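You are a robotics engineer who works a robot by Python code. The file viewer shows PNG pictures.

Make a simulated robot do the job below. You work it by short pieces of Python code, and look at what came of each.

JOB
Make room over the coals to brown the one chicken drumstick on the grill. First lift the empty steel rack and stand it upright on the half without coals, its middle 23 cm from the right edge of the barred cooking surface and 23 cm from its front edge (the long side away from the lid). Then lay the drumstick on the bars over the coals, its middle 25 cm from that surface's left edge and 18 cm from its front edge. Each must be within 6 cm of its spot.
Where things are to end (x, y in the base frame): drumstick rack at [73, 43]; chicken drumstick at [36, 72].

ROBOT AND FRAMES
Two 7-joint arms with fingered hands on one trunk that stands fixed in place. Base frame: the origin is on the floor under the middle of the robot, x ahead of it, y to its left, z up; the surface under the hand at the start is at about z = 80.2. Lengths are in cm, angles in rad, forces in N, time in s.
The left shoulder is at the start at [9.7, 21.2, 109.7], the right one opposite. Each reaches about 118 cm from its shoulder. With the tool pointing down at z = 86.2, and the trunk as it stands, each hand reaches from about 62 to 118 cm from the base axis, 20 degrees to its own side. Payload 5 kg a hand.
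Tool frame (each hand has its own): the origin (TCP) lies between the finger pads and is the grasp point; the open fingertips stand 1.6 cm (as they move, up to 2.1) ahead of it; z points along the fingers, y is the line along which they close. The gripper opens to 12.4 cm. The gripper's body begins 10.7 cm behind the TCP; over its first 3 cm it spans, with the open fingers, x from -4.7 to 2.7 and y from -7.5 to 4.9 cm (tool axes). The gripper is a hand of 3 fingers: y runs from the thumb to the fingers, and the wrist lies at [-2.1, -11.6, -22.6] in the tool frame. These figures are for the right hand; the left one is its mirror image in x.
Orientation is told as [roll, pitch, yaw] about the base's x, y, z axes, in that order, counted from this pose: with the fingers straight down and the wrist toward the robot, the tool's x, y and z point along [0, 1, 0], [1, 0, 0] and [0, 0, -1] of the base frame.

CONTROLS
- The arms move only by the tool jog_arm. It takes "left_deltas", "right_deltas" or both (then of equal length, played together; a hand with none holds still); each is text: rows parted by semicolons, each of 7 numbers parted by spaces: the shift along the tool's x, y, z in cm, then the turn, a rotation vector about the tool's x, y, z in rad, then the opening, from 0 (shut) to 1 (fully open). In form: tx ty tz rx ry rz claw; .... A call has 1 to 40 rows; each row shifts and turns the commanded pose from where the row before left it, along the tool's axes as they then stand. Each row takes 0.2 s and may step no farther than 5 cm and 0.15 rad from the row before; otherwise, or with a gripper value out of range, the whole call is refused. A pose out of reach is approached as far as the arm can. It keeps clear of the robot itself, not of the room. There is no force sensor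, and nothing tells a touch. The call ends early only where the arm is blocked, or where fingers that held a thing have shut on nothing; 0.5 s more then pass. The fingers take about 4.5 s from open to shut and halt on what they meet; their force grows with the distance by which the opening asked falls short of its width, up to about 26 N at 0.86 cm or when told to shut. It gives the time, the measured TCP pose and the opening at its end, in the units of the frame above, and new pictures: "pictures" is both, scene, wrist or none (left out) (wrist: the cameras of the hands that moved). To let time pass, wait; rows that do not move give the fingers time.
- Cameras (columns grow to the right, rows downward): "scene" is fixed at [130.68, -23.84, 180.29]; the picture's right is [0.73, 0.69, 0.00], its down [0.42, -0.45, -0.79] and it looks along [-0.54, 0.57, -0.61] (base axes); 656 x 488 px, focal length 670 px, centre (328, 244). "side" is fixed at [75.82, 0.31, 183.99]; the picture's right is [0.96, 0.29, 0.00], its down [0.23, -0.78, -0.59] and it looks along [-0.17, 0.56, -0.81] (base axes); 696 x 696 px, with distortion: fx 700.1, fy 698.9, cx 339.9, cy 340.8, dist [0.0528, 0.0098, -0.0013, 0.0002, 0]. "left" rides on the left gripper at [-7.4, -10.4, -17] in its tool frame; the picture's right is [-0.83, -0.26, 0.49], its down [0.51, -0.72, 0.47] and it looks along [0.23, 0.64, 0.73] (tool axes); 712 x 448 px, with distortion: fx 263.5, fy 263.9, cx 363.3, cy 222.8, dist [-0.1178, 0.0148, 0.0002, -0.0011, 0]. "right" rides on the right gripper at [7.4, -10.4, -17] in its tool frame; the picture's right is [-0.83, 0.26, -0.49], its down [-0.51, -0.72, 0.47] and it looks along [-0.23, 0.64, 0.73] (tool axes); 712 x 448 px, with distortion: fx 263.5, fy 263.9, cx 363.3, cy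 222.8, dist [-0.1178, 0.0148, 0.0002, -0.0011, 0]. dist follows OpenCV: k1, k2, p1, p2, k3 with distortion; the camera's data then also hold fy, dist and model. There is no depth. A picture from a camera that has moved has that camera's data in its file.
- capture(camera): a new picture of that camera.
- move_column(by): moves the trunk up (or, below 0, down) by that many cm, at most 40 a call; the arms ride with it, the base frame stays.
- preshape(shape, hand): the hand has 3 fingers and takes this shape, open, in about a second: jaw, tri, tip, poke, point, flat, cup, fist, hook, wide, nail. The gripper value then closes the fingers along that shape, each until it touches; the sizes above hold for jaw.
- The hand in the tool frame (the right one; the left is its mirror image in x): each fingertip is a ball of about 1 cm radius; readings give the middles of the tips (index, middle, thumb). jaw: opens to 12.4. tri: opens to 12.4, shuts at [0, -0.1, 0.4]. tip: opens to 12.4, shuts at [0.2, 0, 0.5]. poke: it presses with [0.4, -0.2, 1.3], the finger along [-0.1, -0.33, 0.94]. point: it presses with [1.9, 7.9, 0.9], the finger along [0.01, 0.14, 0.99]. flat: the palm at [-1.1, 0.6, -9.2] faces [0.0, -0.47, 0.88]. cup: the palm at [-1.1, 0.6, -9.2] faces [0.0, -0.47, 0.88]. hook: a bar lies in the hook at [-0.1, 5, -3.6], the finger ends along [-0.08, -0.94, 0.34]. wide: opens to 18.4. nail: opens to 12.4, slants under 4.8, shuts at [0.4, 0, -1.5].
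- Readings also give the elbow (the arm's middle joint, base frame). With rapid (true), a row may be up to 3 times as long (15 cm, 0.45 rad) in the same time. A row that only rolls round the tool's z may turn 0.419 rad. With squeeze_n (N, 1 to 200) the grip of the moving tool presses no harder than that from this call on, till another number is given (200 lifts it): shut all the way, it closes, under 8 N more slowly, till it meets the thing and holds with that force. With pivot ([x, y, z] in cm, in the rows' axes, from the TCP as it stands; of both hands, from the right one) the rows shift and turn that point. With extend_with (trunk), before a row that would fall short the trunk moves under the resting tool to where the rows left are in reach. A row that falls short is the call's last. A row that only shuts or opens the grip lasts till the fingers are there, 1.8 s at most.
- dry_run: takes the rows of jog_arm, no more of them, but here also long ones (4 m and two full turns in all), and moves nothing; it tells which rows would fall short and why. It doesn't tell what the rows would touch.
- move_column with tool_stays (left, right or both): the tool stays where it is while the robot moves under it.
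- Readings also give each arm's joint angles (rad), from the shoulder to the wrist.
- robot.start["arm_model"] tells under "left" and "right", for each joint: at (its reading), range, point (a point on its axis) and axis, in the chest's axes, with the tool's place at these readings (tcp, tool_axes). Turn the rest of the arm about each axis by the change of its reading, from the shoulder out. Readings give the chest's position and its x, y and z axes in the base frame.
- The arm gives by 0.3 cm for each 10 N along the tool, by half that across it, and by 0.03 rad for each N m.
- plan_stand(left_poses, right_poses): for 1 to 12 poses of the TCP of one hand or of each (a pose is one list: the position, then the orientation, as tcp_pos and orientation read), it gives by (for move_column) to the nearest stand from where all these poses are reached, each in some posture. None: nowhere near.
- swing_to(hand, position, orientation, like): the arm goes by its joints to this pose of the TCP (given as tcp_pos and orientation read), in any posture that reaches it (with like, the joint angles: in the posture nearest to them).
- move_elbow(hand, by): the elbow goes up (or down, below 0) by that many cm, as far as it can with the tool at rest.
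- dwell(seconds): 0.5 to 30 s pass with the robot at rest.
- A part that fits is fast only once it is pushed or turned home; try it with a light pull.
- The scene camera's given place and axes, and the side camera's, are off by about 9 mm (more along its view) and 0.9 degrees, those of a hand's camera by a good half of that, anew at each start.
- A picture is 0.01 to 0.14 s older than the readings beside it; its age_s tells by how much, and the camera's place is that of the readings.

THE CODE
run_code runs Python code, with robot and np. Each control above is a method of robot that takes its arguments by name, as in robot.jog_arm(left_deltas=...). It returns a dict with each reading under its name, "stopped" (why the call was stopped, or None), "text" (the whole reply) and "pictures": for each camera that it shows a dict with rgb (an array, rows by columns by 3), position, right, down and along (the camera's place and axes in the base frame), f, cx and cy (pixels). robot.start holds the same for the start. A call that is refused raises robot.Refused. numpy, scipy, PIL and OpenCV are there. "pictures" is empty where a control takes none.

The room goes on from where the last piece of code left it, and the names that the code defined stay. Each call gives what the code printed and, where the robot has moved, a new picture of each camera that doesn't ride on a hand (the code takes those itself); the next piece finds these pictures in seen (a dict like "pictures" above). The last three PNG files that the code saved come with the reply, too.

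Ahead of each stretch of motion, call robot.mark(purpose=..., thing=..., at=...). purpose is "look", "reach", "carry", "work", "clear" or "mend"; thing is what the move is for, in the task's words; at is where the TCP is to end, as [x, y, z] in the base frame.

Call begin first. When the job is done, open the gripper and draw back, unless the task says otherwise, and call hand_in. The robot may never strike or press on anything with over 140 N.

Request:
begin()

```text
The code runs in /workdir/runs/start0.
t: 0.0
left_tcp_pos: [45.32, 60.83, 119.43]
left_orientation: [0.0, 0.0, -0.002]
left_grip_width: 12.38
left_shape: jaw
left_fingertips: [[-0.87, 7.11, 0.38], [1.57, 7.01, 0.45], [-0.01, -7.18, 0.23]]
left_joint angles: [0.461, 1.403, 1.157, 1.939, 1.585, -1.932, 0.229]
left_elbow: [10.2, 68.89, 104.63]
right_tcp_pos: [75.49, 7.99, 120.15]
right_orientation: [0.0, 0.0, 0.0]
right_grip_width: 12.37
right_shape: jaw
right_fingertips: [[0.97, 7.08, 0.38], [-1.62, 7.25, 0.42], [-0.05, -7.27, 0.18]]
right_joint angles: [2.552, 0.342, -1.321, 1.613, -1.838, 1.728, -1.927]
right_elbow: [52.79, -33.9, 126.59]
trunk travel left (down, up): [-28.6, 27.8]
chest position: [8.11, -0.01, 110.8]
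chest axes: [[0.8127, 0.0, -0.5827], [0.0, 1.0, 0.0], [0.5827, 0.0, 0.8127]]
at 0 s; pictures: scene, side
```

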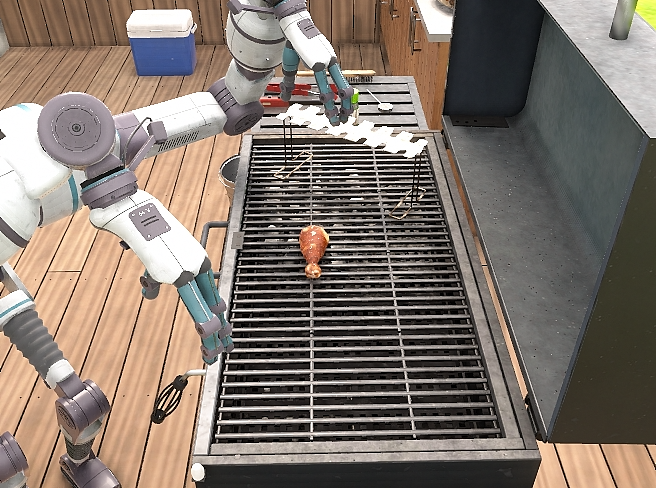

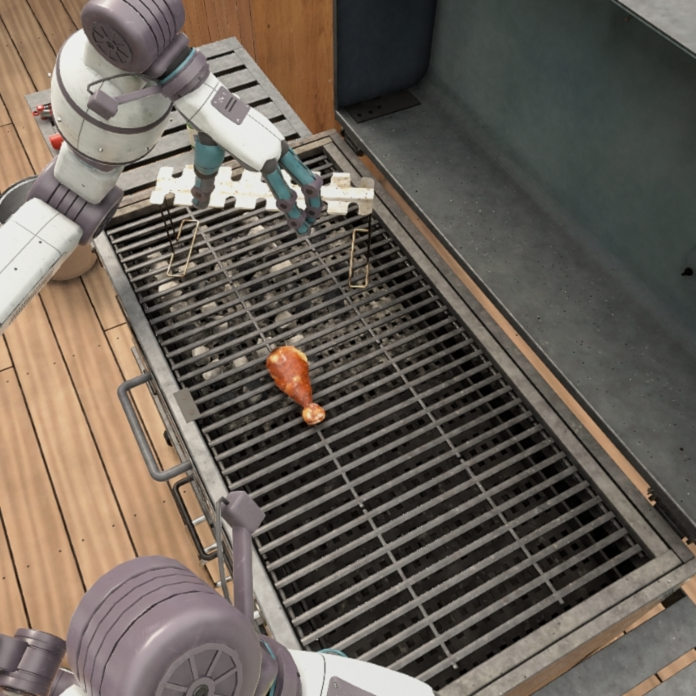

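```python
import cv2, json
from PIL import Image
print({k:(v if k not in('pictures',) else None) for k,v in robot.start.items()})
P={}
for c in ['scene','side','left','right']:
    r=robot.capture(camera=c)
    P[c]=r['pictures'][c]
    print(c,{k:v for k,v in P[c].items() if k!='rgb'})
    Image.fromarray(P[c]['rgb']).save(f'{c}0.png')
```

```text
{'stopped': None, 'text': 't: 0.0\nleft_tcp_pos: [45.32, 60.83, 119.43]\nleft_orientation: [0.0, 0.0, -0.002]\nleft_grip_width: 12.38\nleft_shape: jaw\nleft_fingertips: [[-0.87, 7.11, 0.38], [1.57, 7.01, 0.45], [-0.01, -7.18, 0.23]]\nleft_joint angles: [0.461, 1.403, 1.157, 1.939, 1.585, -1.932, 0.229]\nleft_elbow: [10.2, 68.89, 104.63]\nright_tcp_pos: [75.49, 7.99, 120.15]\nright_orientation: [0.0, 0.0, 0.0]\nright_grip_width: 12.37\nright_shape: jaw\nright_fingertips: [[0.97, 7.08, 0.38], [-1.62, 7.25, 0.42], [-0.05, -7.27, 0.18]]\nright_joint angles: [2.552, 0.342, -1.321, 1.613, -1.838, 1.728, -1.927]\nright_elbow: [52.79, -33.9, 126.59]\ntrunk travel left (down, up): [-28.6, 27.8]\nchest position: [8.11, -0.01, 110.8]\nchest axes: [[0.8127, 0.0, -0.5827], [0.0, 1.0, 0.0], [0.5827, 0.0, 0.8127]]', 't': 0.0, 'left_tcp_pos': [45.32, 60.83, 119.43], 'left_orientation': [0.0, 0.0, -0.002], 'left_grip_width': 12.38, 'left_shape': 'jaw', 'left_fingertips': [[-0.87, 7.11, 0.38], [1.57, 7.01, 0.45], [-0.01, -7.18, 0.23]], 'left_joint angles': [0.461, 1.403, 1.157, 1.939, 1.585, -1.932, 0.229], 'left_elbow': [10.2, 68.89, 104.63], 'right_tcp_pos': [75.49, 7.99, 120.15], 'right_orientation': [0.0, 0.0, 0.0], 'right_grip_width': 12.37, 'right_shape': 'jaw', 'right_fingertips': [[0.97, 7.08, 0.38], [-1.62, 7.25, 0.42], [-0.05, -7.27, 0.18]], 'right_joint angles': [2.552, 0.342, -1.321, 1.613, -1.838, 1.728, -1.927], 'right_elbow': [52.79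, -33.9, 126.59], 'trunk travel left (down, up)': [-28.6, 27.8], 'chest position': [8.11, -0.01, 110.8], 'chest axes': [[0.8127, 0.0, -0.5827], [0.0, 1.0, 0.0], [0.5827, 0.0, 0.8127]], 'pictures': None, 'arm_model': {'left': {'at': [0.46094, 1.40255, 1.15768, 1.93871, 1.58424, -1.9326, 0.22811], 'range': [[-1.15192, 2.96706], [-0.40143, 2.56563], [-2.56563, 2.56563], [0.03491, 2.51327], [-2.86234, 2.86234], [-2.00713, 2.00713], [-3.00197, 3.00197]], 'point': [[2.0, 12.79, 0.0], [2.0, 21.17, 0.0], [3.07, 35.32, -2.15], [5.41, 68.89, -3.63], [4.67, 69.4, 10.92], [2.69, 63.05, 40.21], [7.94, 63.05, 38.56]], 'axis': [[0.0, -1.0, 0.0], [0.8956, 0.0, 0.4448], [-0.0745, -0.9859, 0.15], [0.9963, -0.0672, 0.0529], [0.0661, 0.2116, -0.9751], [-0.0676, -0.9741, -0.2159], [-0.9545, 0.0002, 0.2983]], 'slides': [False, False, False, False, False, False, False], 'tcp': [25.24, 60.91, 28.63], 'tool_axes': [[0.0002, 1.0, 0.0001], [0.8127, -0.0003, 0.5827], [0.5827, 0.0, -0.8127]]}, 'right': {'at': [2.55132, 0.34243, -1.32034, 1.61199, -1.83783, 1.7277, -1.92737], 'range': [[-1.15192, 2.96706], [-0.40143, 2.56563], [-2.56563, 2.56563], [0.03491, 2.51327], [-2.86234, 2.86234], [-2.00713, 2.00713], [-3.00197, 3.00197]], 'point': [[2.0, -12.8, 0.0], [2.0, -21.17, 0.0], [9.52, -25.99, 11.23], [26.99, -33.96, 38.9], [28.21, -21.95, 47.08], [26.82, 5.84, 58.36], [32.07, 5.84, 56.72]], 'axis': [[0.0, -1.0, 0.0], [0.8308, 0.0, -0.5565], [0.5242, -0.3358, 0.7826], [-0.8512, -0.2334, 0.47], [-0.0464, 0.9256, 0.3757], [-0.2796, 0.349, -0.8944], [0.9545, 0.0001, -0.2983]], 'slides': [False, False, False, False, False, False, False], 'tcp': [49.37, 7.98, 46.78], 'tool_axes': [[-0.0001, 1.0, 0.0], [0.8127, 0.0001, 0.5827], [0.5827, 0.0001, -0.8127]]}}}
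scene {'position': array([130.68, -23.84, 180.29]), 'right': array([0.7272, 0.6864, 0.    ]), 'down': array([ 0.4213, -0.4464, -0.7895]), 'along': array([-0.5419,  0.5741, -0.6138]), 'f': 670.4, 'cx': 328.0, 'cy': 244.0, 'age_s': 0.134}
side {'position': array([ 75.82,   0.31, 183.99]), 'right': array([0.9578, 0.2875, 0.    ]), 'down': array([ 0.2332, -0.7767, -0.5851]), 'along': array([-0.1682,  0.5604, -0.811 ]), 'f': 700.1, 'cx': 339.9, 'cy': 340.8, 'fy': 698.9, 'dist': array([ 0.0528,  0.0098, -0.0013,  0.0002,  0.    ]), 'model': 'radial', 'age_s': 0.134}
left {'position': array([ 34.8 ,  53.65, 136.47]), 'right': array([-0.261 , -0.8302, -0.4926]), 'down': array([-0.7213,  0.5069, -0.472 ]), 'along': array([ 0.6416,  0.2322, -0.7311]), 'f': 263.5, 'cx': 363.3, 'cy': 222.8, 'fy': 263.9, 'dist': array([-0.1178,  0.0148,  0.0002, -0.0011,  0.    ]), 'model': 'radial', 'age_s': 0.117}
right {'position': array([ 65.1 ,  15.53, 137.18]), 'right': array([ 0.2621, -0.8302,  0.492 ]), 'down': array([-0.7209, -0.5074, -0.472 ]), 'along': array([ 0.6415, -0.2309, -0.7315]), 'f': 263.5, 'cx': 363.3, 'cy': 222.8, 'fy': 263.9, 'dist': array([-0.1178,  0.0148,  0.0002, -0.0011,  0.    ]), 'model': 'radial', 'age_s': 0.106}
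at 0 s; pictures: side0.png, left0.png, right0.png
```

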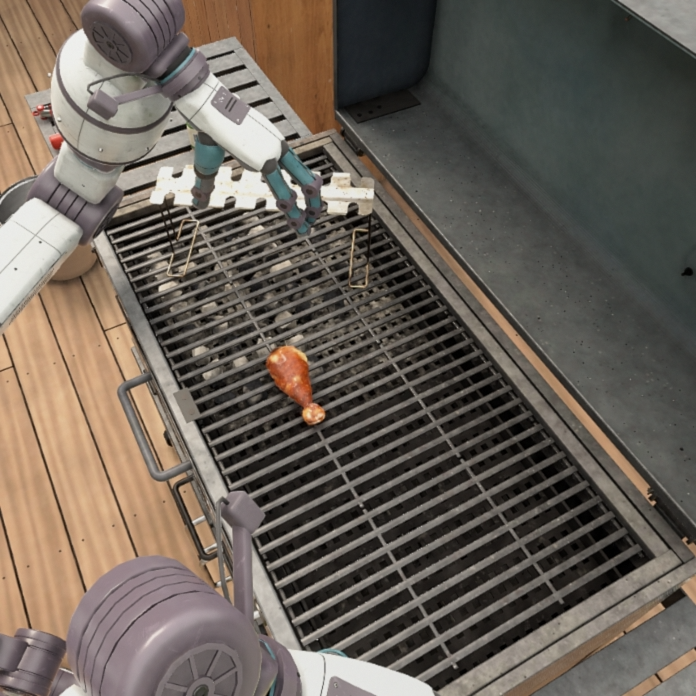

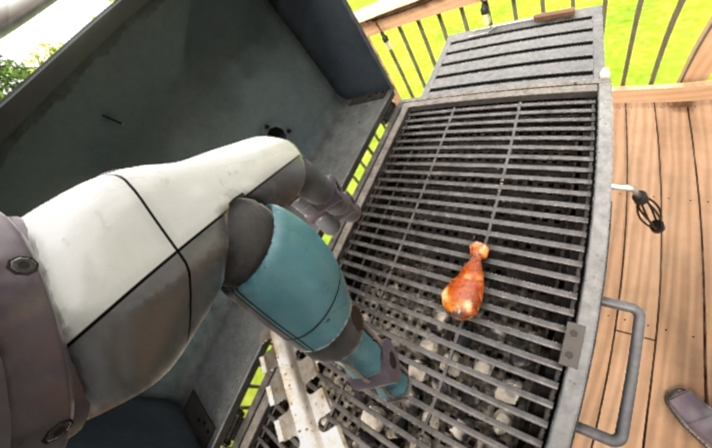

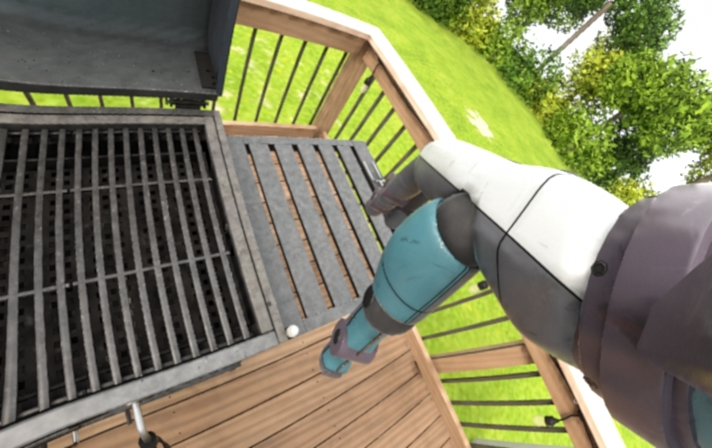

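```python
def crop(p,box,s,name):
    x0,y0,x1,y1=box
    im=cv2.resize(p['rgb'][y0:y1,x0:x1],None,fx=s,fy=s,interpolation=cv2.INTER_CUBIC).copy()
    st=10 if s>=5 else 20
    for x in range((x0//st+1)*st,x1,st):
        X=int((x-x0+.5)*s); cv2.line(im,(X,0),(X,8),(0,255,0),1); 
        if x%20==0: cv2.putText(im,str(x),(X-12,20),0,.4,(0,255,0),1)
    for y in range((y0//st+1)*st,y1,st):
        Y=int((y-y0+.5)*s); cv2.line(im,(0,Y),(8,Y),(0,255,0),1); 
        if y%20==0: cv2.putText(im,str(y),(10,Y+4),0,.4,(0,255,0),1)
    Image.fromarray(im).save(name)
crop(P['scene'],(255,85,445,235),6,'a.png')
crop(P['side'],(135,150,395,310),5,'b.png')
crop(P['left'],(230,300,430,448),5,'c.png')
```

```text
at 0 s; pictures: a.png, b.png, c.png
```

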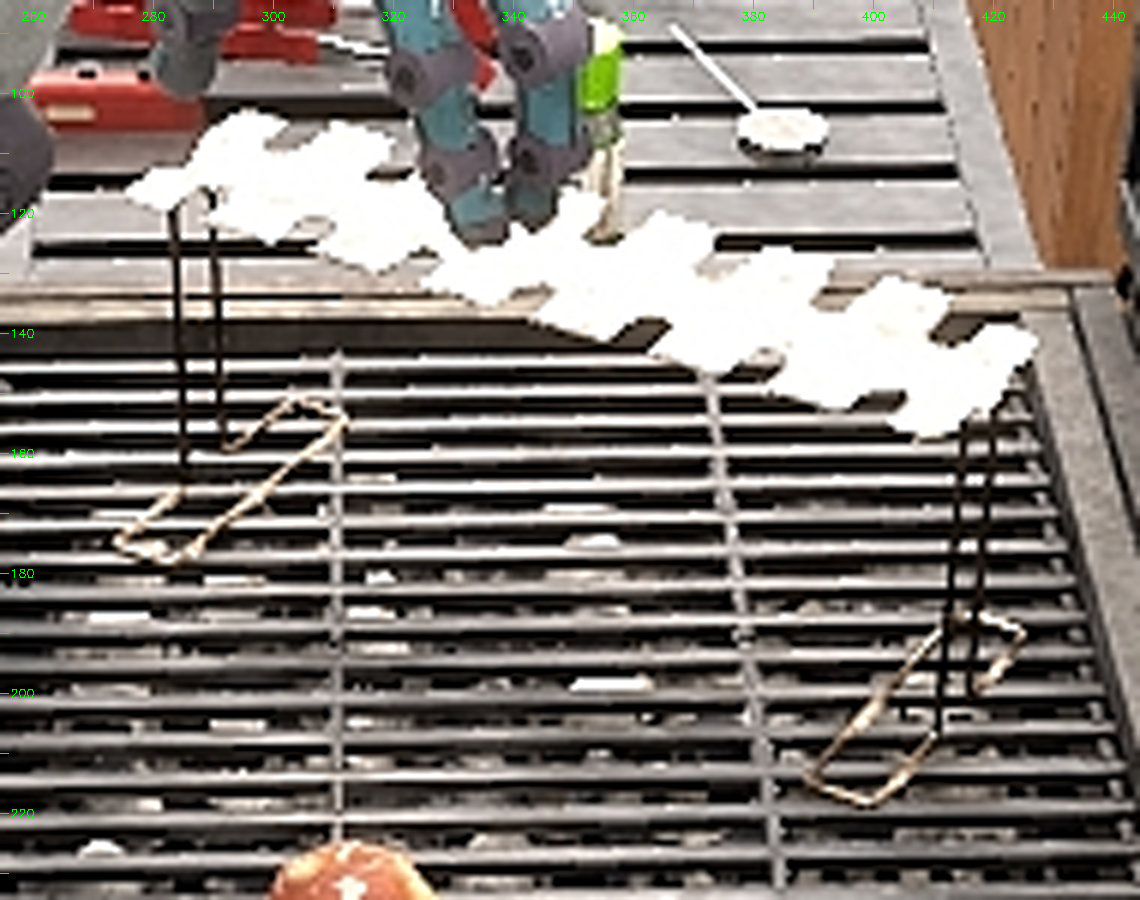

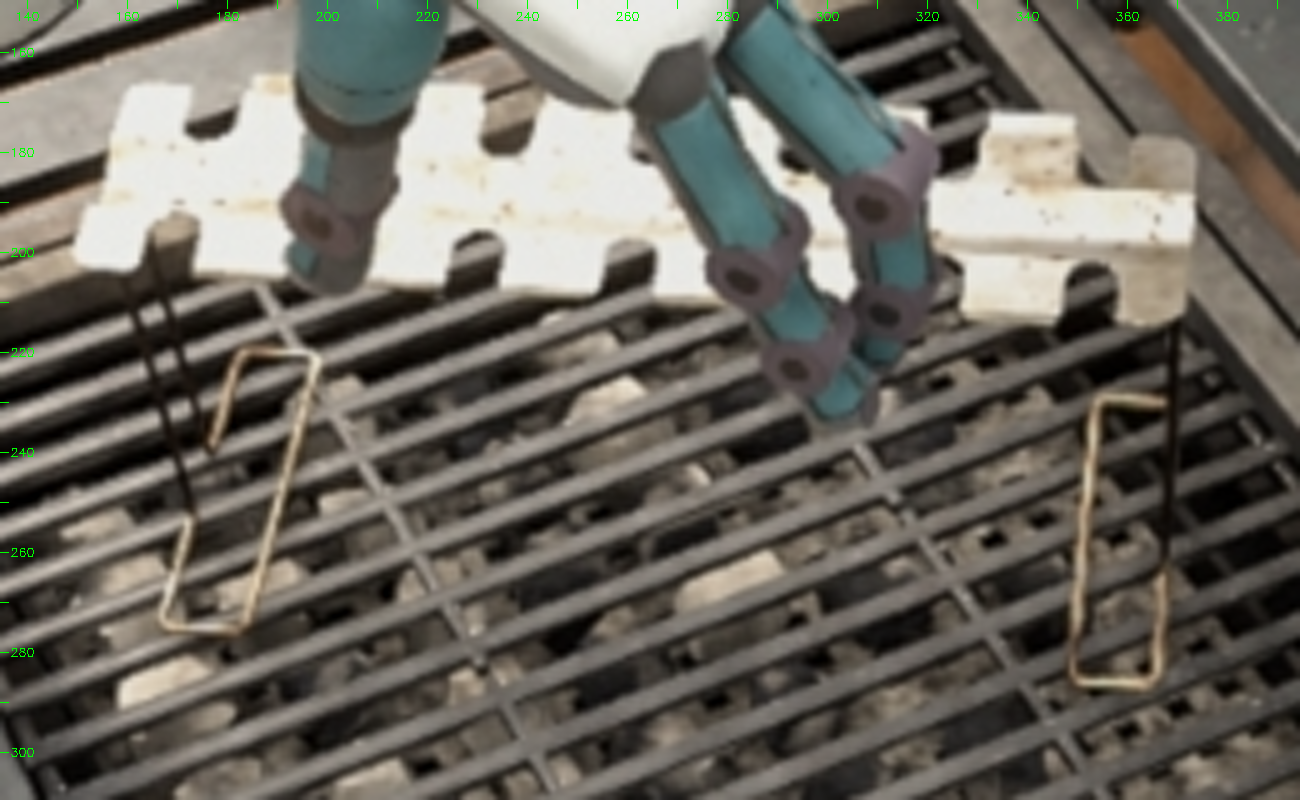

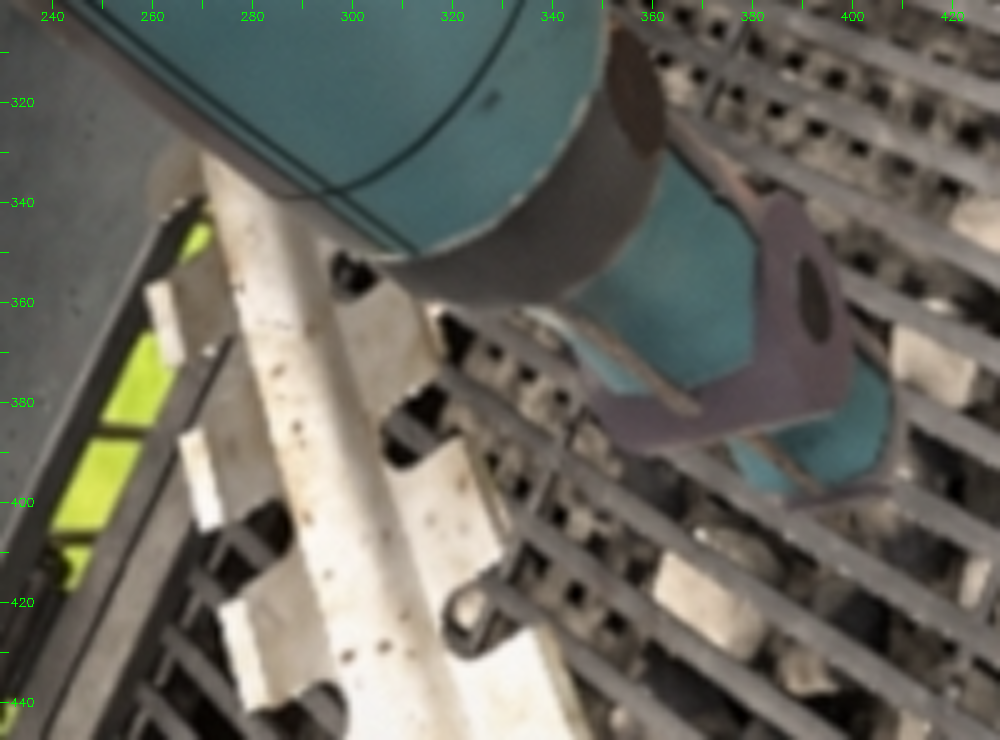

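```python
def ray(p,u,v):
    K=np.array([[p['f'],0,p['cx']],[0,p.get('fy',p['f']),p['cy']],[0,0,1.]])
    d=p.get('dist',None)
    if d is None: x,y=(u-p['cx'])/p['f'],(v-p['cy'])/p['f']
    else:
        x,y=cv2.undistortPointsIter(np.array([[[u,v]]],float),K,np.array(d,float),None,None,(3,100,1e-9))[0,0]
    r=x*np.array(p['right'])+y*np.array(p['down'])+np.array(p['along'])
    return np.array(p['position'],float),r/np.linalg.norm(r)
def tri(*obs):
    A=np.zeros((3,3));b=np.zeros(3);R=[]
    for p,u,v in obs:
        o,d=ray(p,u,v);M=np.eye(3)-np.outer(d,d);A+=M;b+=M@o;R.append((o,M))
    X=np.linalg.solve(A,b)
    return X.round(2),[round(float(np.linalg.norm(M@(X-o))),2) for o,M in R]
def onz(p,u,v,z):
    o,d=ray(p,u,v);return (o+d*(z-o[2])/d[2]).round(2)
def proj(p,X):
    X=np.atleast_2d(np.array(X,float))-p['position']
    c=np.stack([X@p['right'],X@p['down'],X@p['along']],1)
    K=np.array([[p['f'],0,p['cx']],[0,p.get('fy',p['f']),p['cy']],[0,0,1.]])
    return cv2.projectPoints(c,np.zeros(3),np.zeros(3),K,np.array(p.get('dist',np.zeros(5)),float))[0][:,0]
A=lambda x,y:(P['scene'],255+x/6-.5,85+y/6-.5)
B=lambda x,y:(P['side'],135+x/5-.5,150+y/5-.5)
pts={'footL near out':(A(115,543),B(163,626)),'footL near in':(A(180,560),B(243,630)),'footL far in':(A(347,413),B(320,355)),'footL far out':(A(298,400),B(240,351)),
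'footR near in':(A(808,779),B(1073,682)),'footR near out':(A(875,803),B(1155,684)),'footR far in':(A(955,614),B(1098,399)),
'plate L near':(A(125,192),B(72,265)),'plate L far':(A(240,108),B(128,85)),'plate R near':(A(935,441),B(1183,325)),'plate R far':(A(1040,338),B(1195,140))}
for k,v in pts.items(): print(k,tri(*v),onz(*v[0],80.4),onz(*v[1],80.4))
crop(P['scene'],(280,210,350,290),10,'a.png')
crop(P['side'],(250,335,345,435),8,'b.png')
crop(P['left'],(425,230,505,330),8,'c.png')
```

```text
footL near out (array([24.25, 68.99, 92.29]), [0.36, 0.36]) [ 9.85 82.03 80.4 ] [17.49 77.44 80.4 ]
footL near in (array([26.85, 69.98, 92.04]), [0.52, 0.52]) [13.12 83.09 80.4 ] [20.54 78.15 80.4 ]
footL far in (array([24.41, 82.41, 92.74]), [0.4, 0.4]) [ 9.35 98.   80.4 ] [17.4  92.95 80.4 ]
footL far out (array([21.05, 82.63, 91.88]), [0.51, 0.51]) [ 6.71 97.24 80.4 ] [14.15 92.2  80.4 ]
footR near in (array([54.89, 76.35, 91.48]), [0.38, 0.38]) [45.4  89.44 80.4 ] [52.27 84.95 80.4 ]
footR near out (array([57.58, 77.16, 91.31]), [0.32, 0.32]) [48.59 90.03 80.4 ] [55.33 85.77 80.4 ]
footR far in (array([51.91, 89.55, 91.47]), [0.25, 0.25]) [ 42.05 104.09  80.4 ] [48.99 99.87 80.4 ]
plate L near (array([ 23.48,  71.11, 107.02]), [0.48, 0.48]) [-15.64 106.52  80.4 ] [ 5.33 94.82 80.4 ]
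plate L far (array([ 21.52,  79.38, 107.01]), [0.46, 0.46]) [-18.35 117.79  80.4 ] [  2.73 105.92  80.4 ]
plate R near (array([ 57.35,  79.44, 106.04]), [0.25, 0.25]) [ 31.94 115.64  80.4 ] [ 51.2  105.02  80.4 ]
plate R far (array([ 55.43,  88.22, 105.85]), [0.35, 0.35]) [ 29.54 127.32  80.4 ] [ 48.7  116.19  80.4 ]
at 0 s; pictures: a.png, b.png, c.png
```

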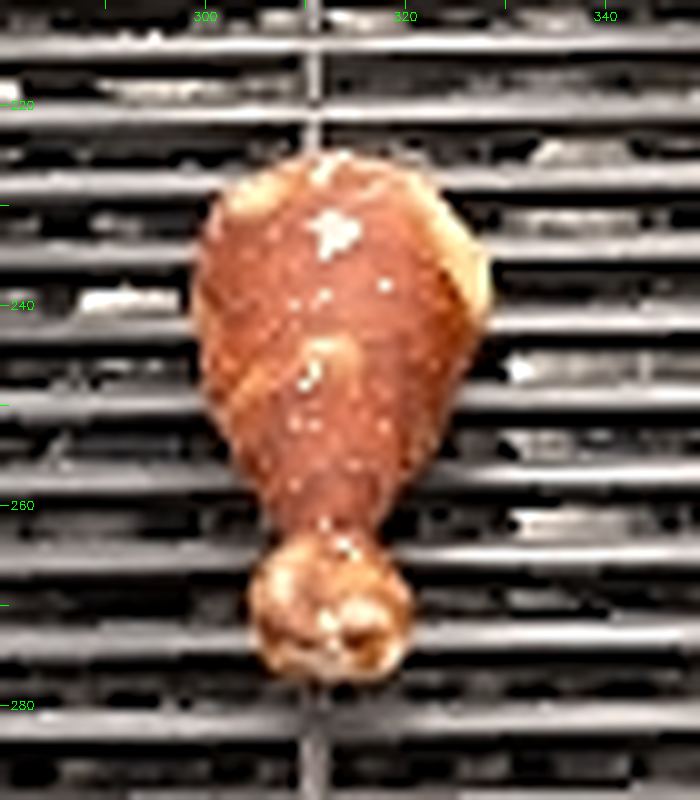

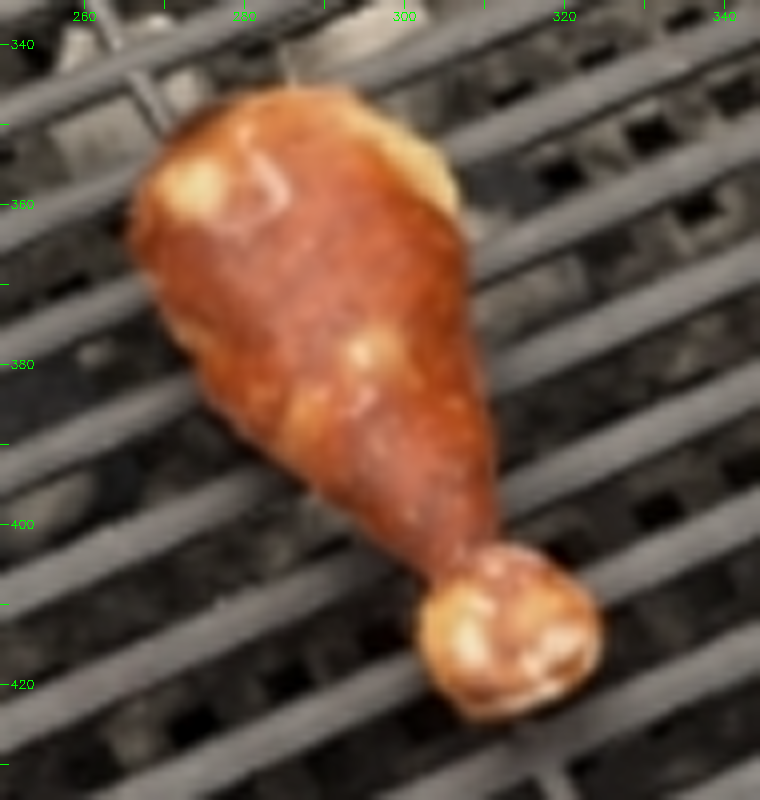

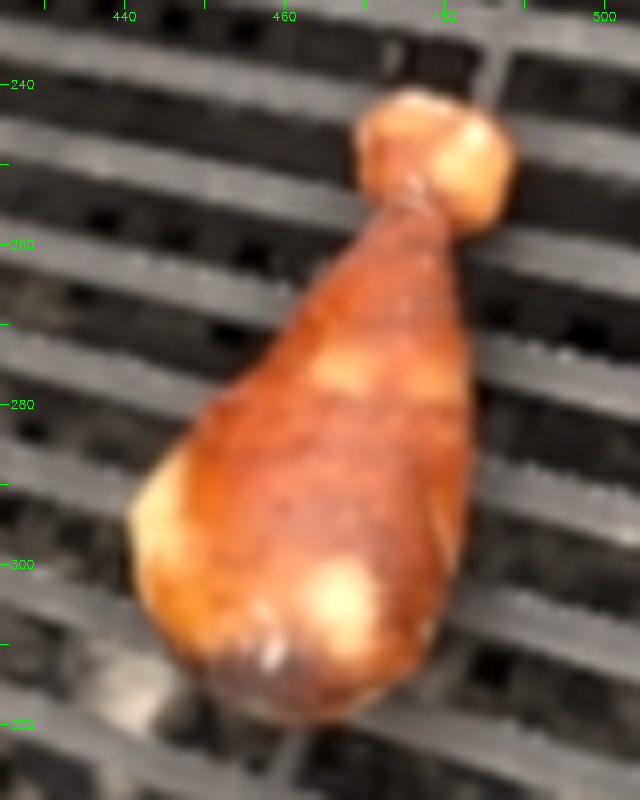

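```python
a=lambda x,y:(P['scene'],280+x/10-.5,210+y/10-.5)
b=lambda x,y:(P['side'],250+x/8-.5,335+y/8-.5)
c=lambda x,y:(P['left'],425+x/8-.5,230+y/8-.5)
dp={'knob':(a(331,610),b(510,632),c(435,160)),'spot1':(a(255,195),b(195,187),c(343,603)),'spot2':(a(330,352),b(372,352),c(343,368)),'fat':(a(338,285),b(298,250),c(298,555))}
for k,v in dp.items(): print(k,tri(*v),tri(v[0],v[1]),tri(v[0],v[2]),tri(v[1],v[2]))
def ortho(p,z,box=(0,20,110,115),s=9):
    x0,y0,x1,y1=box
    xs=np.arange(x0,x1,1/s);ys=np.arange(y1,y0,-1/s)
    X,Y=np.meshgrid(xs,ys);W=np.stack([X.ravel(),Y.ravel(),np.full(X.size,z)],1)
    uv=proj(p,W).astype(np.float32)
    c_=(W-p['position'])@p['along']
    uv[c_<=1]=-100
    im=cv2.remap(p['rgb'],uv[:,0].reshape(X.shape),uv[:,1].reshape(X.shape),cv2.INTER_CUBIC)
    for x in range(int(x0),int(x1),10):
        for y in range(int(y0),int(y1),10):
            cv2.drawMarker(im,(int((x-x0)*s),int((y1-y)*s)),(0,255,0),0,6)
            if y==int(y0)+10 or x==int(x0)+10: cv2.putText(im,f'{x},{y}',(int((x-x0)*s)+3,int((y1-y)*s)-3),0,.35,(0,255,0),1)
    return im
for n,k in zip('abc',['scene','side','left']): Image.fromarray(ortho(P[k],91.3,(0,0,120,120),8)).save(n+'.png')
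```

```text
knob (array([55.96, 50.17, 91.11]), [0.58, 0.64, 0.94]) (array([56.93, 49.59, 92.53]), [0.11, 0.11]) (array([55.55, 50.17, 91.21]), [0.69, 0.69]) (array([56.01, 50.04, 90.39]), [0.71, 0.71])
spot1 (array([47.53, 56.45, 93.96]), [0.66, 0.69, 0.98]) (array([48.79, 55.6 , 95.58]), [0.18, 0.18]) (array([47.12, 56.44, 94.14]), [0.74, 0.74]) (array([47.51, 56.41, 93.  ]), [0.72, 0.72])
spot2 (array([51.94, 54.21, 93.29]), [0.67, 0.65, 0.96]) (array([53.06, 53.47, 94.84]), [0.2, 0.2]) (array([51.53, 54.23, 93.46]), [0.74, 0.74]) (array([51.97, 54.12, 92.42]), [0.69, 0.69])
fat (array([49.38, 56.92, 92.08]), [0.82, 0.72, 1.03]) (array([50.73, 55.94, 93.93]), [0.3, 0.3]) (array([48.96, 56.96, 92.32]), [0.83, 0.83]) (array([49.38, 56.87, 90.91]), [0.7, 0.7])
at 0 s; pictures: a.png, b.png, c.png
```

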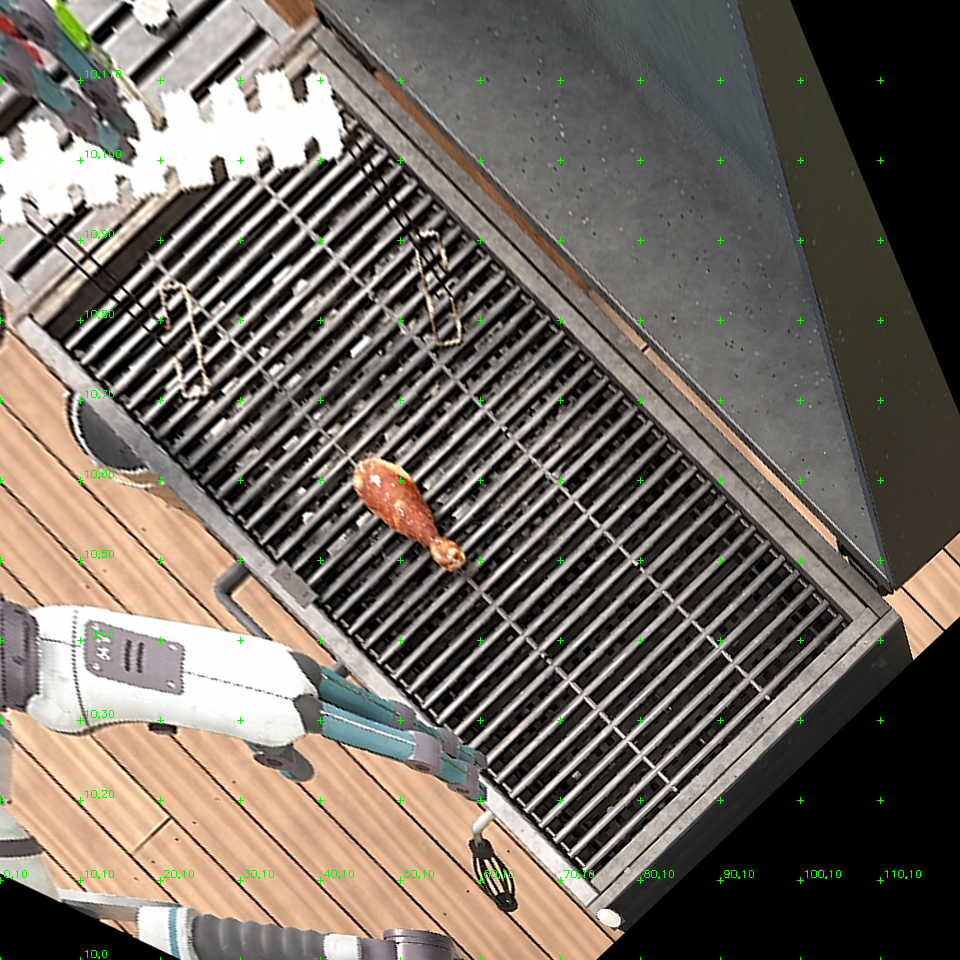

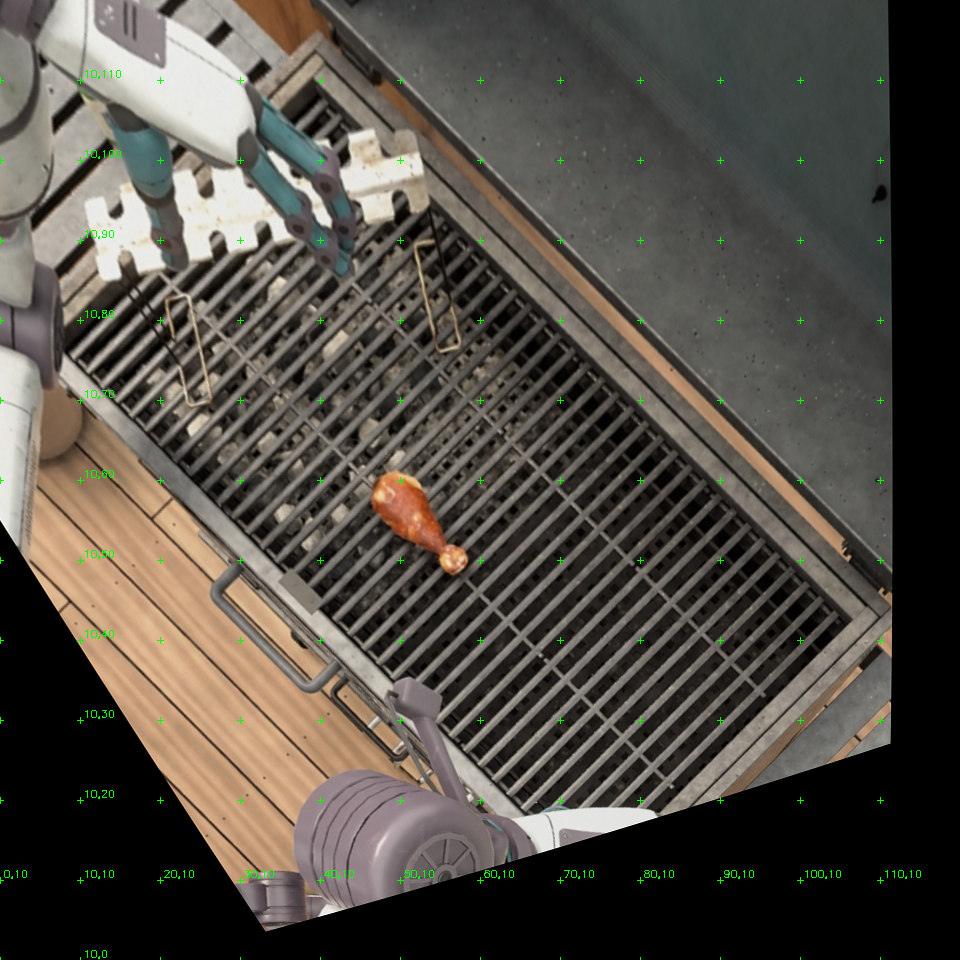

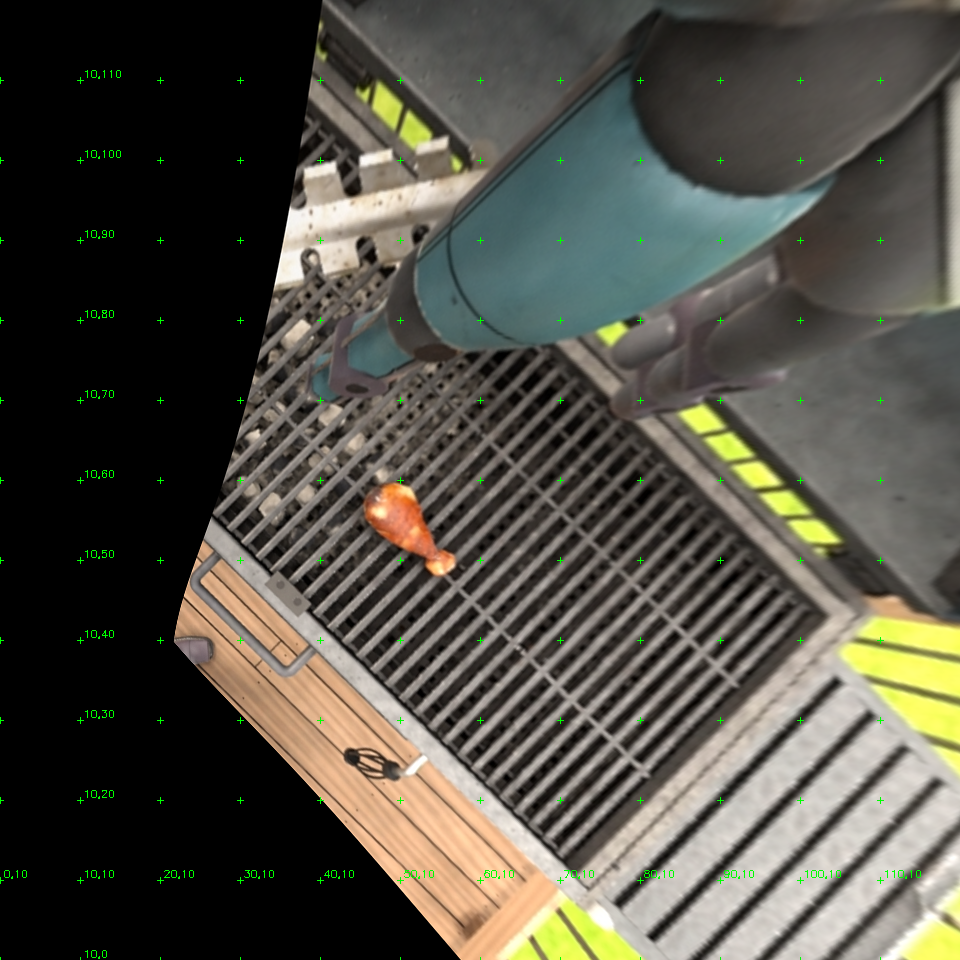

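```python
crop(P['scene'],(180,320,560,488),4,'a.png')
crop(P['left'],(380,50,640,230),5,'b.png')
crop(P['right'],(100,90,400,440),4,'c.png')
```

```text
at 0 s; pictures: a.png, b.png, c.png
```

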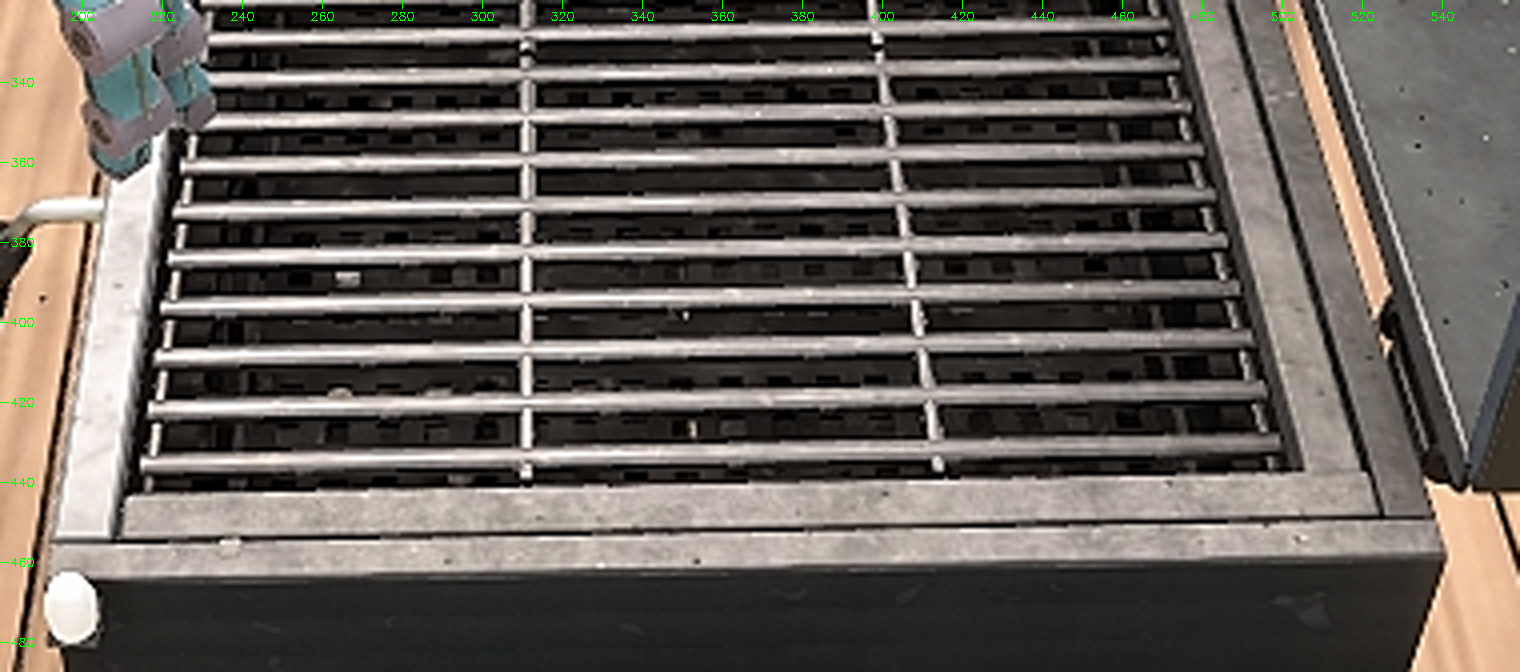

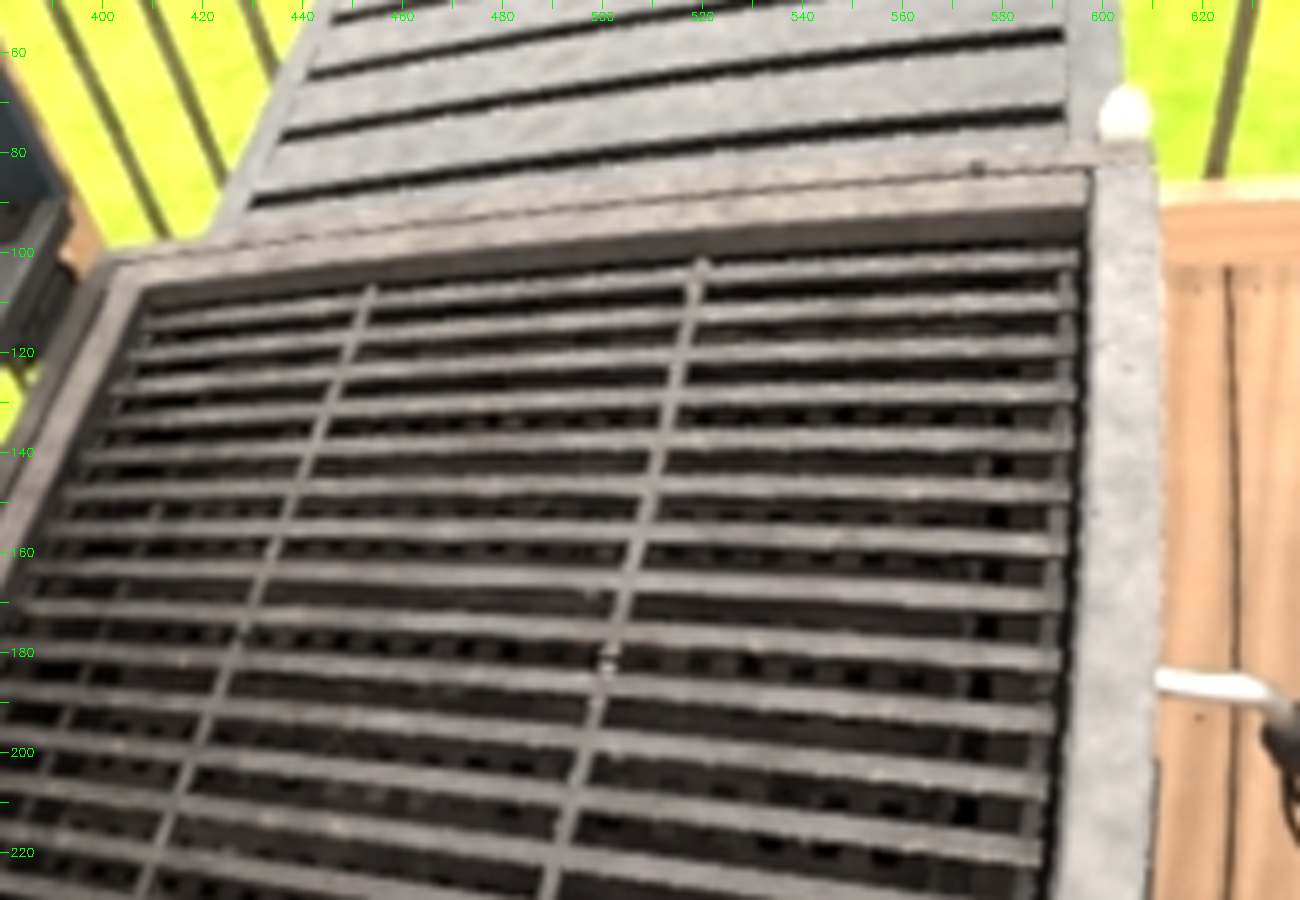

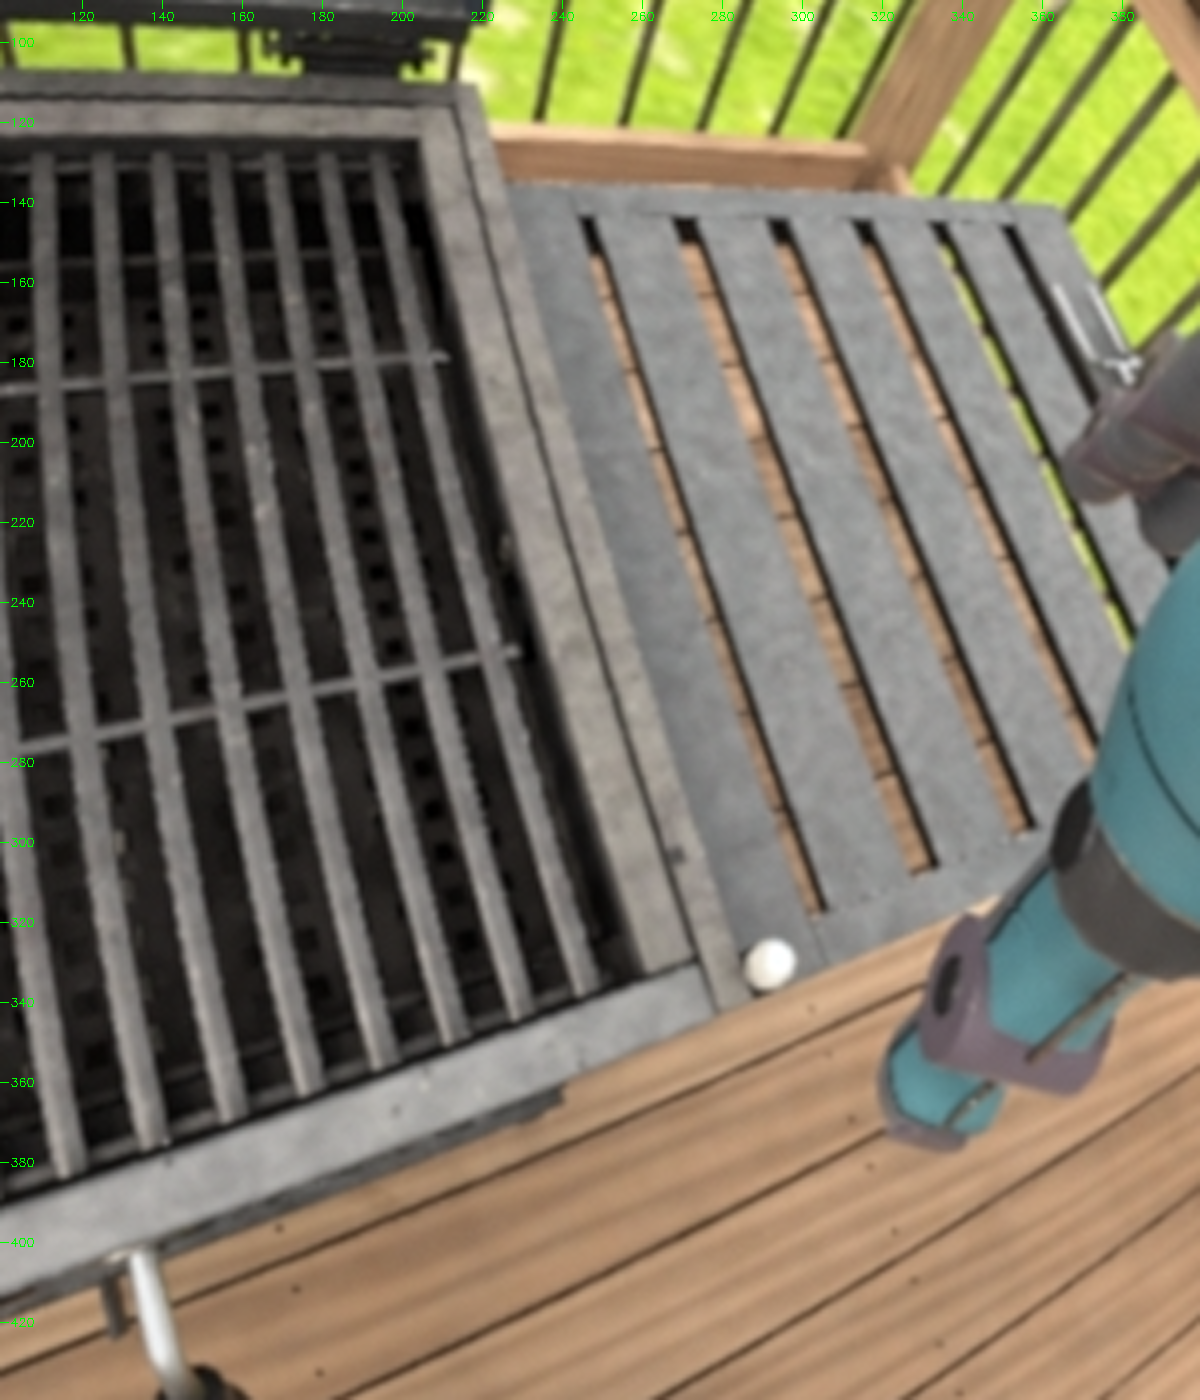

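```python
crop(P['side'],(380,440,696,696),4,'a.png')
crop(P['scene'],(125,220,265,375),7,'b.png')
crop(P['side'],(110,350,230,500),7,'c.png')
```

```text
at 0 s; pictures: a.png, b.png, c.png
```

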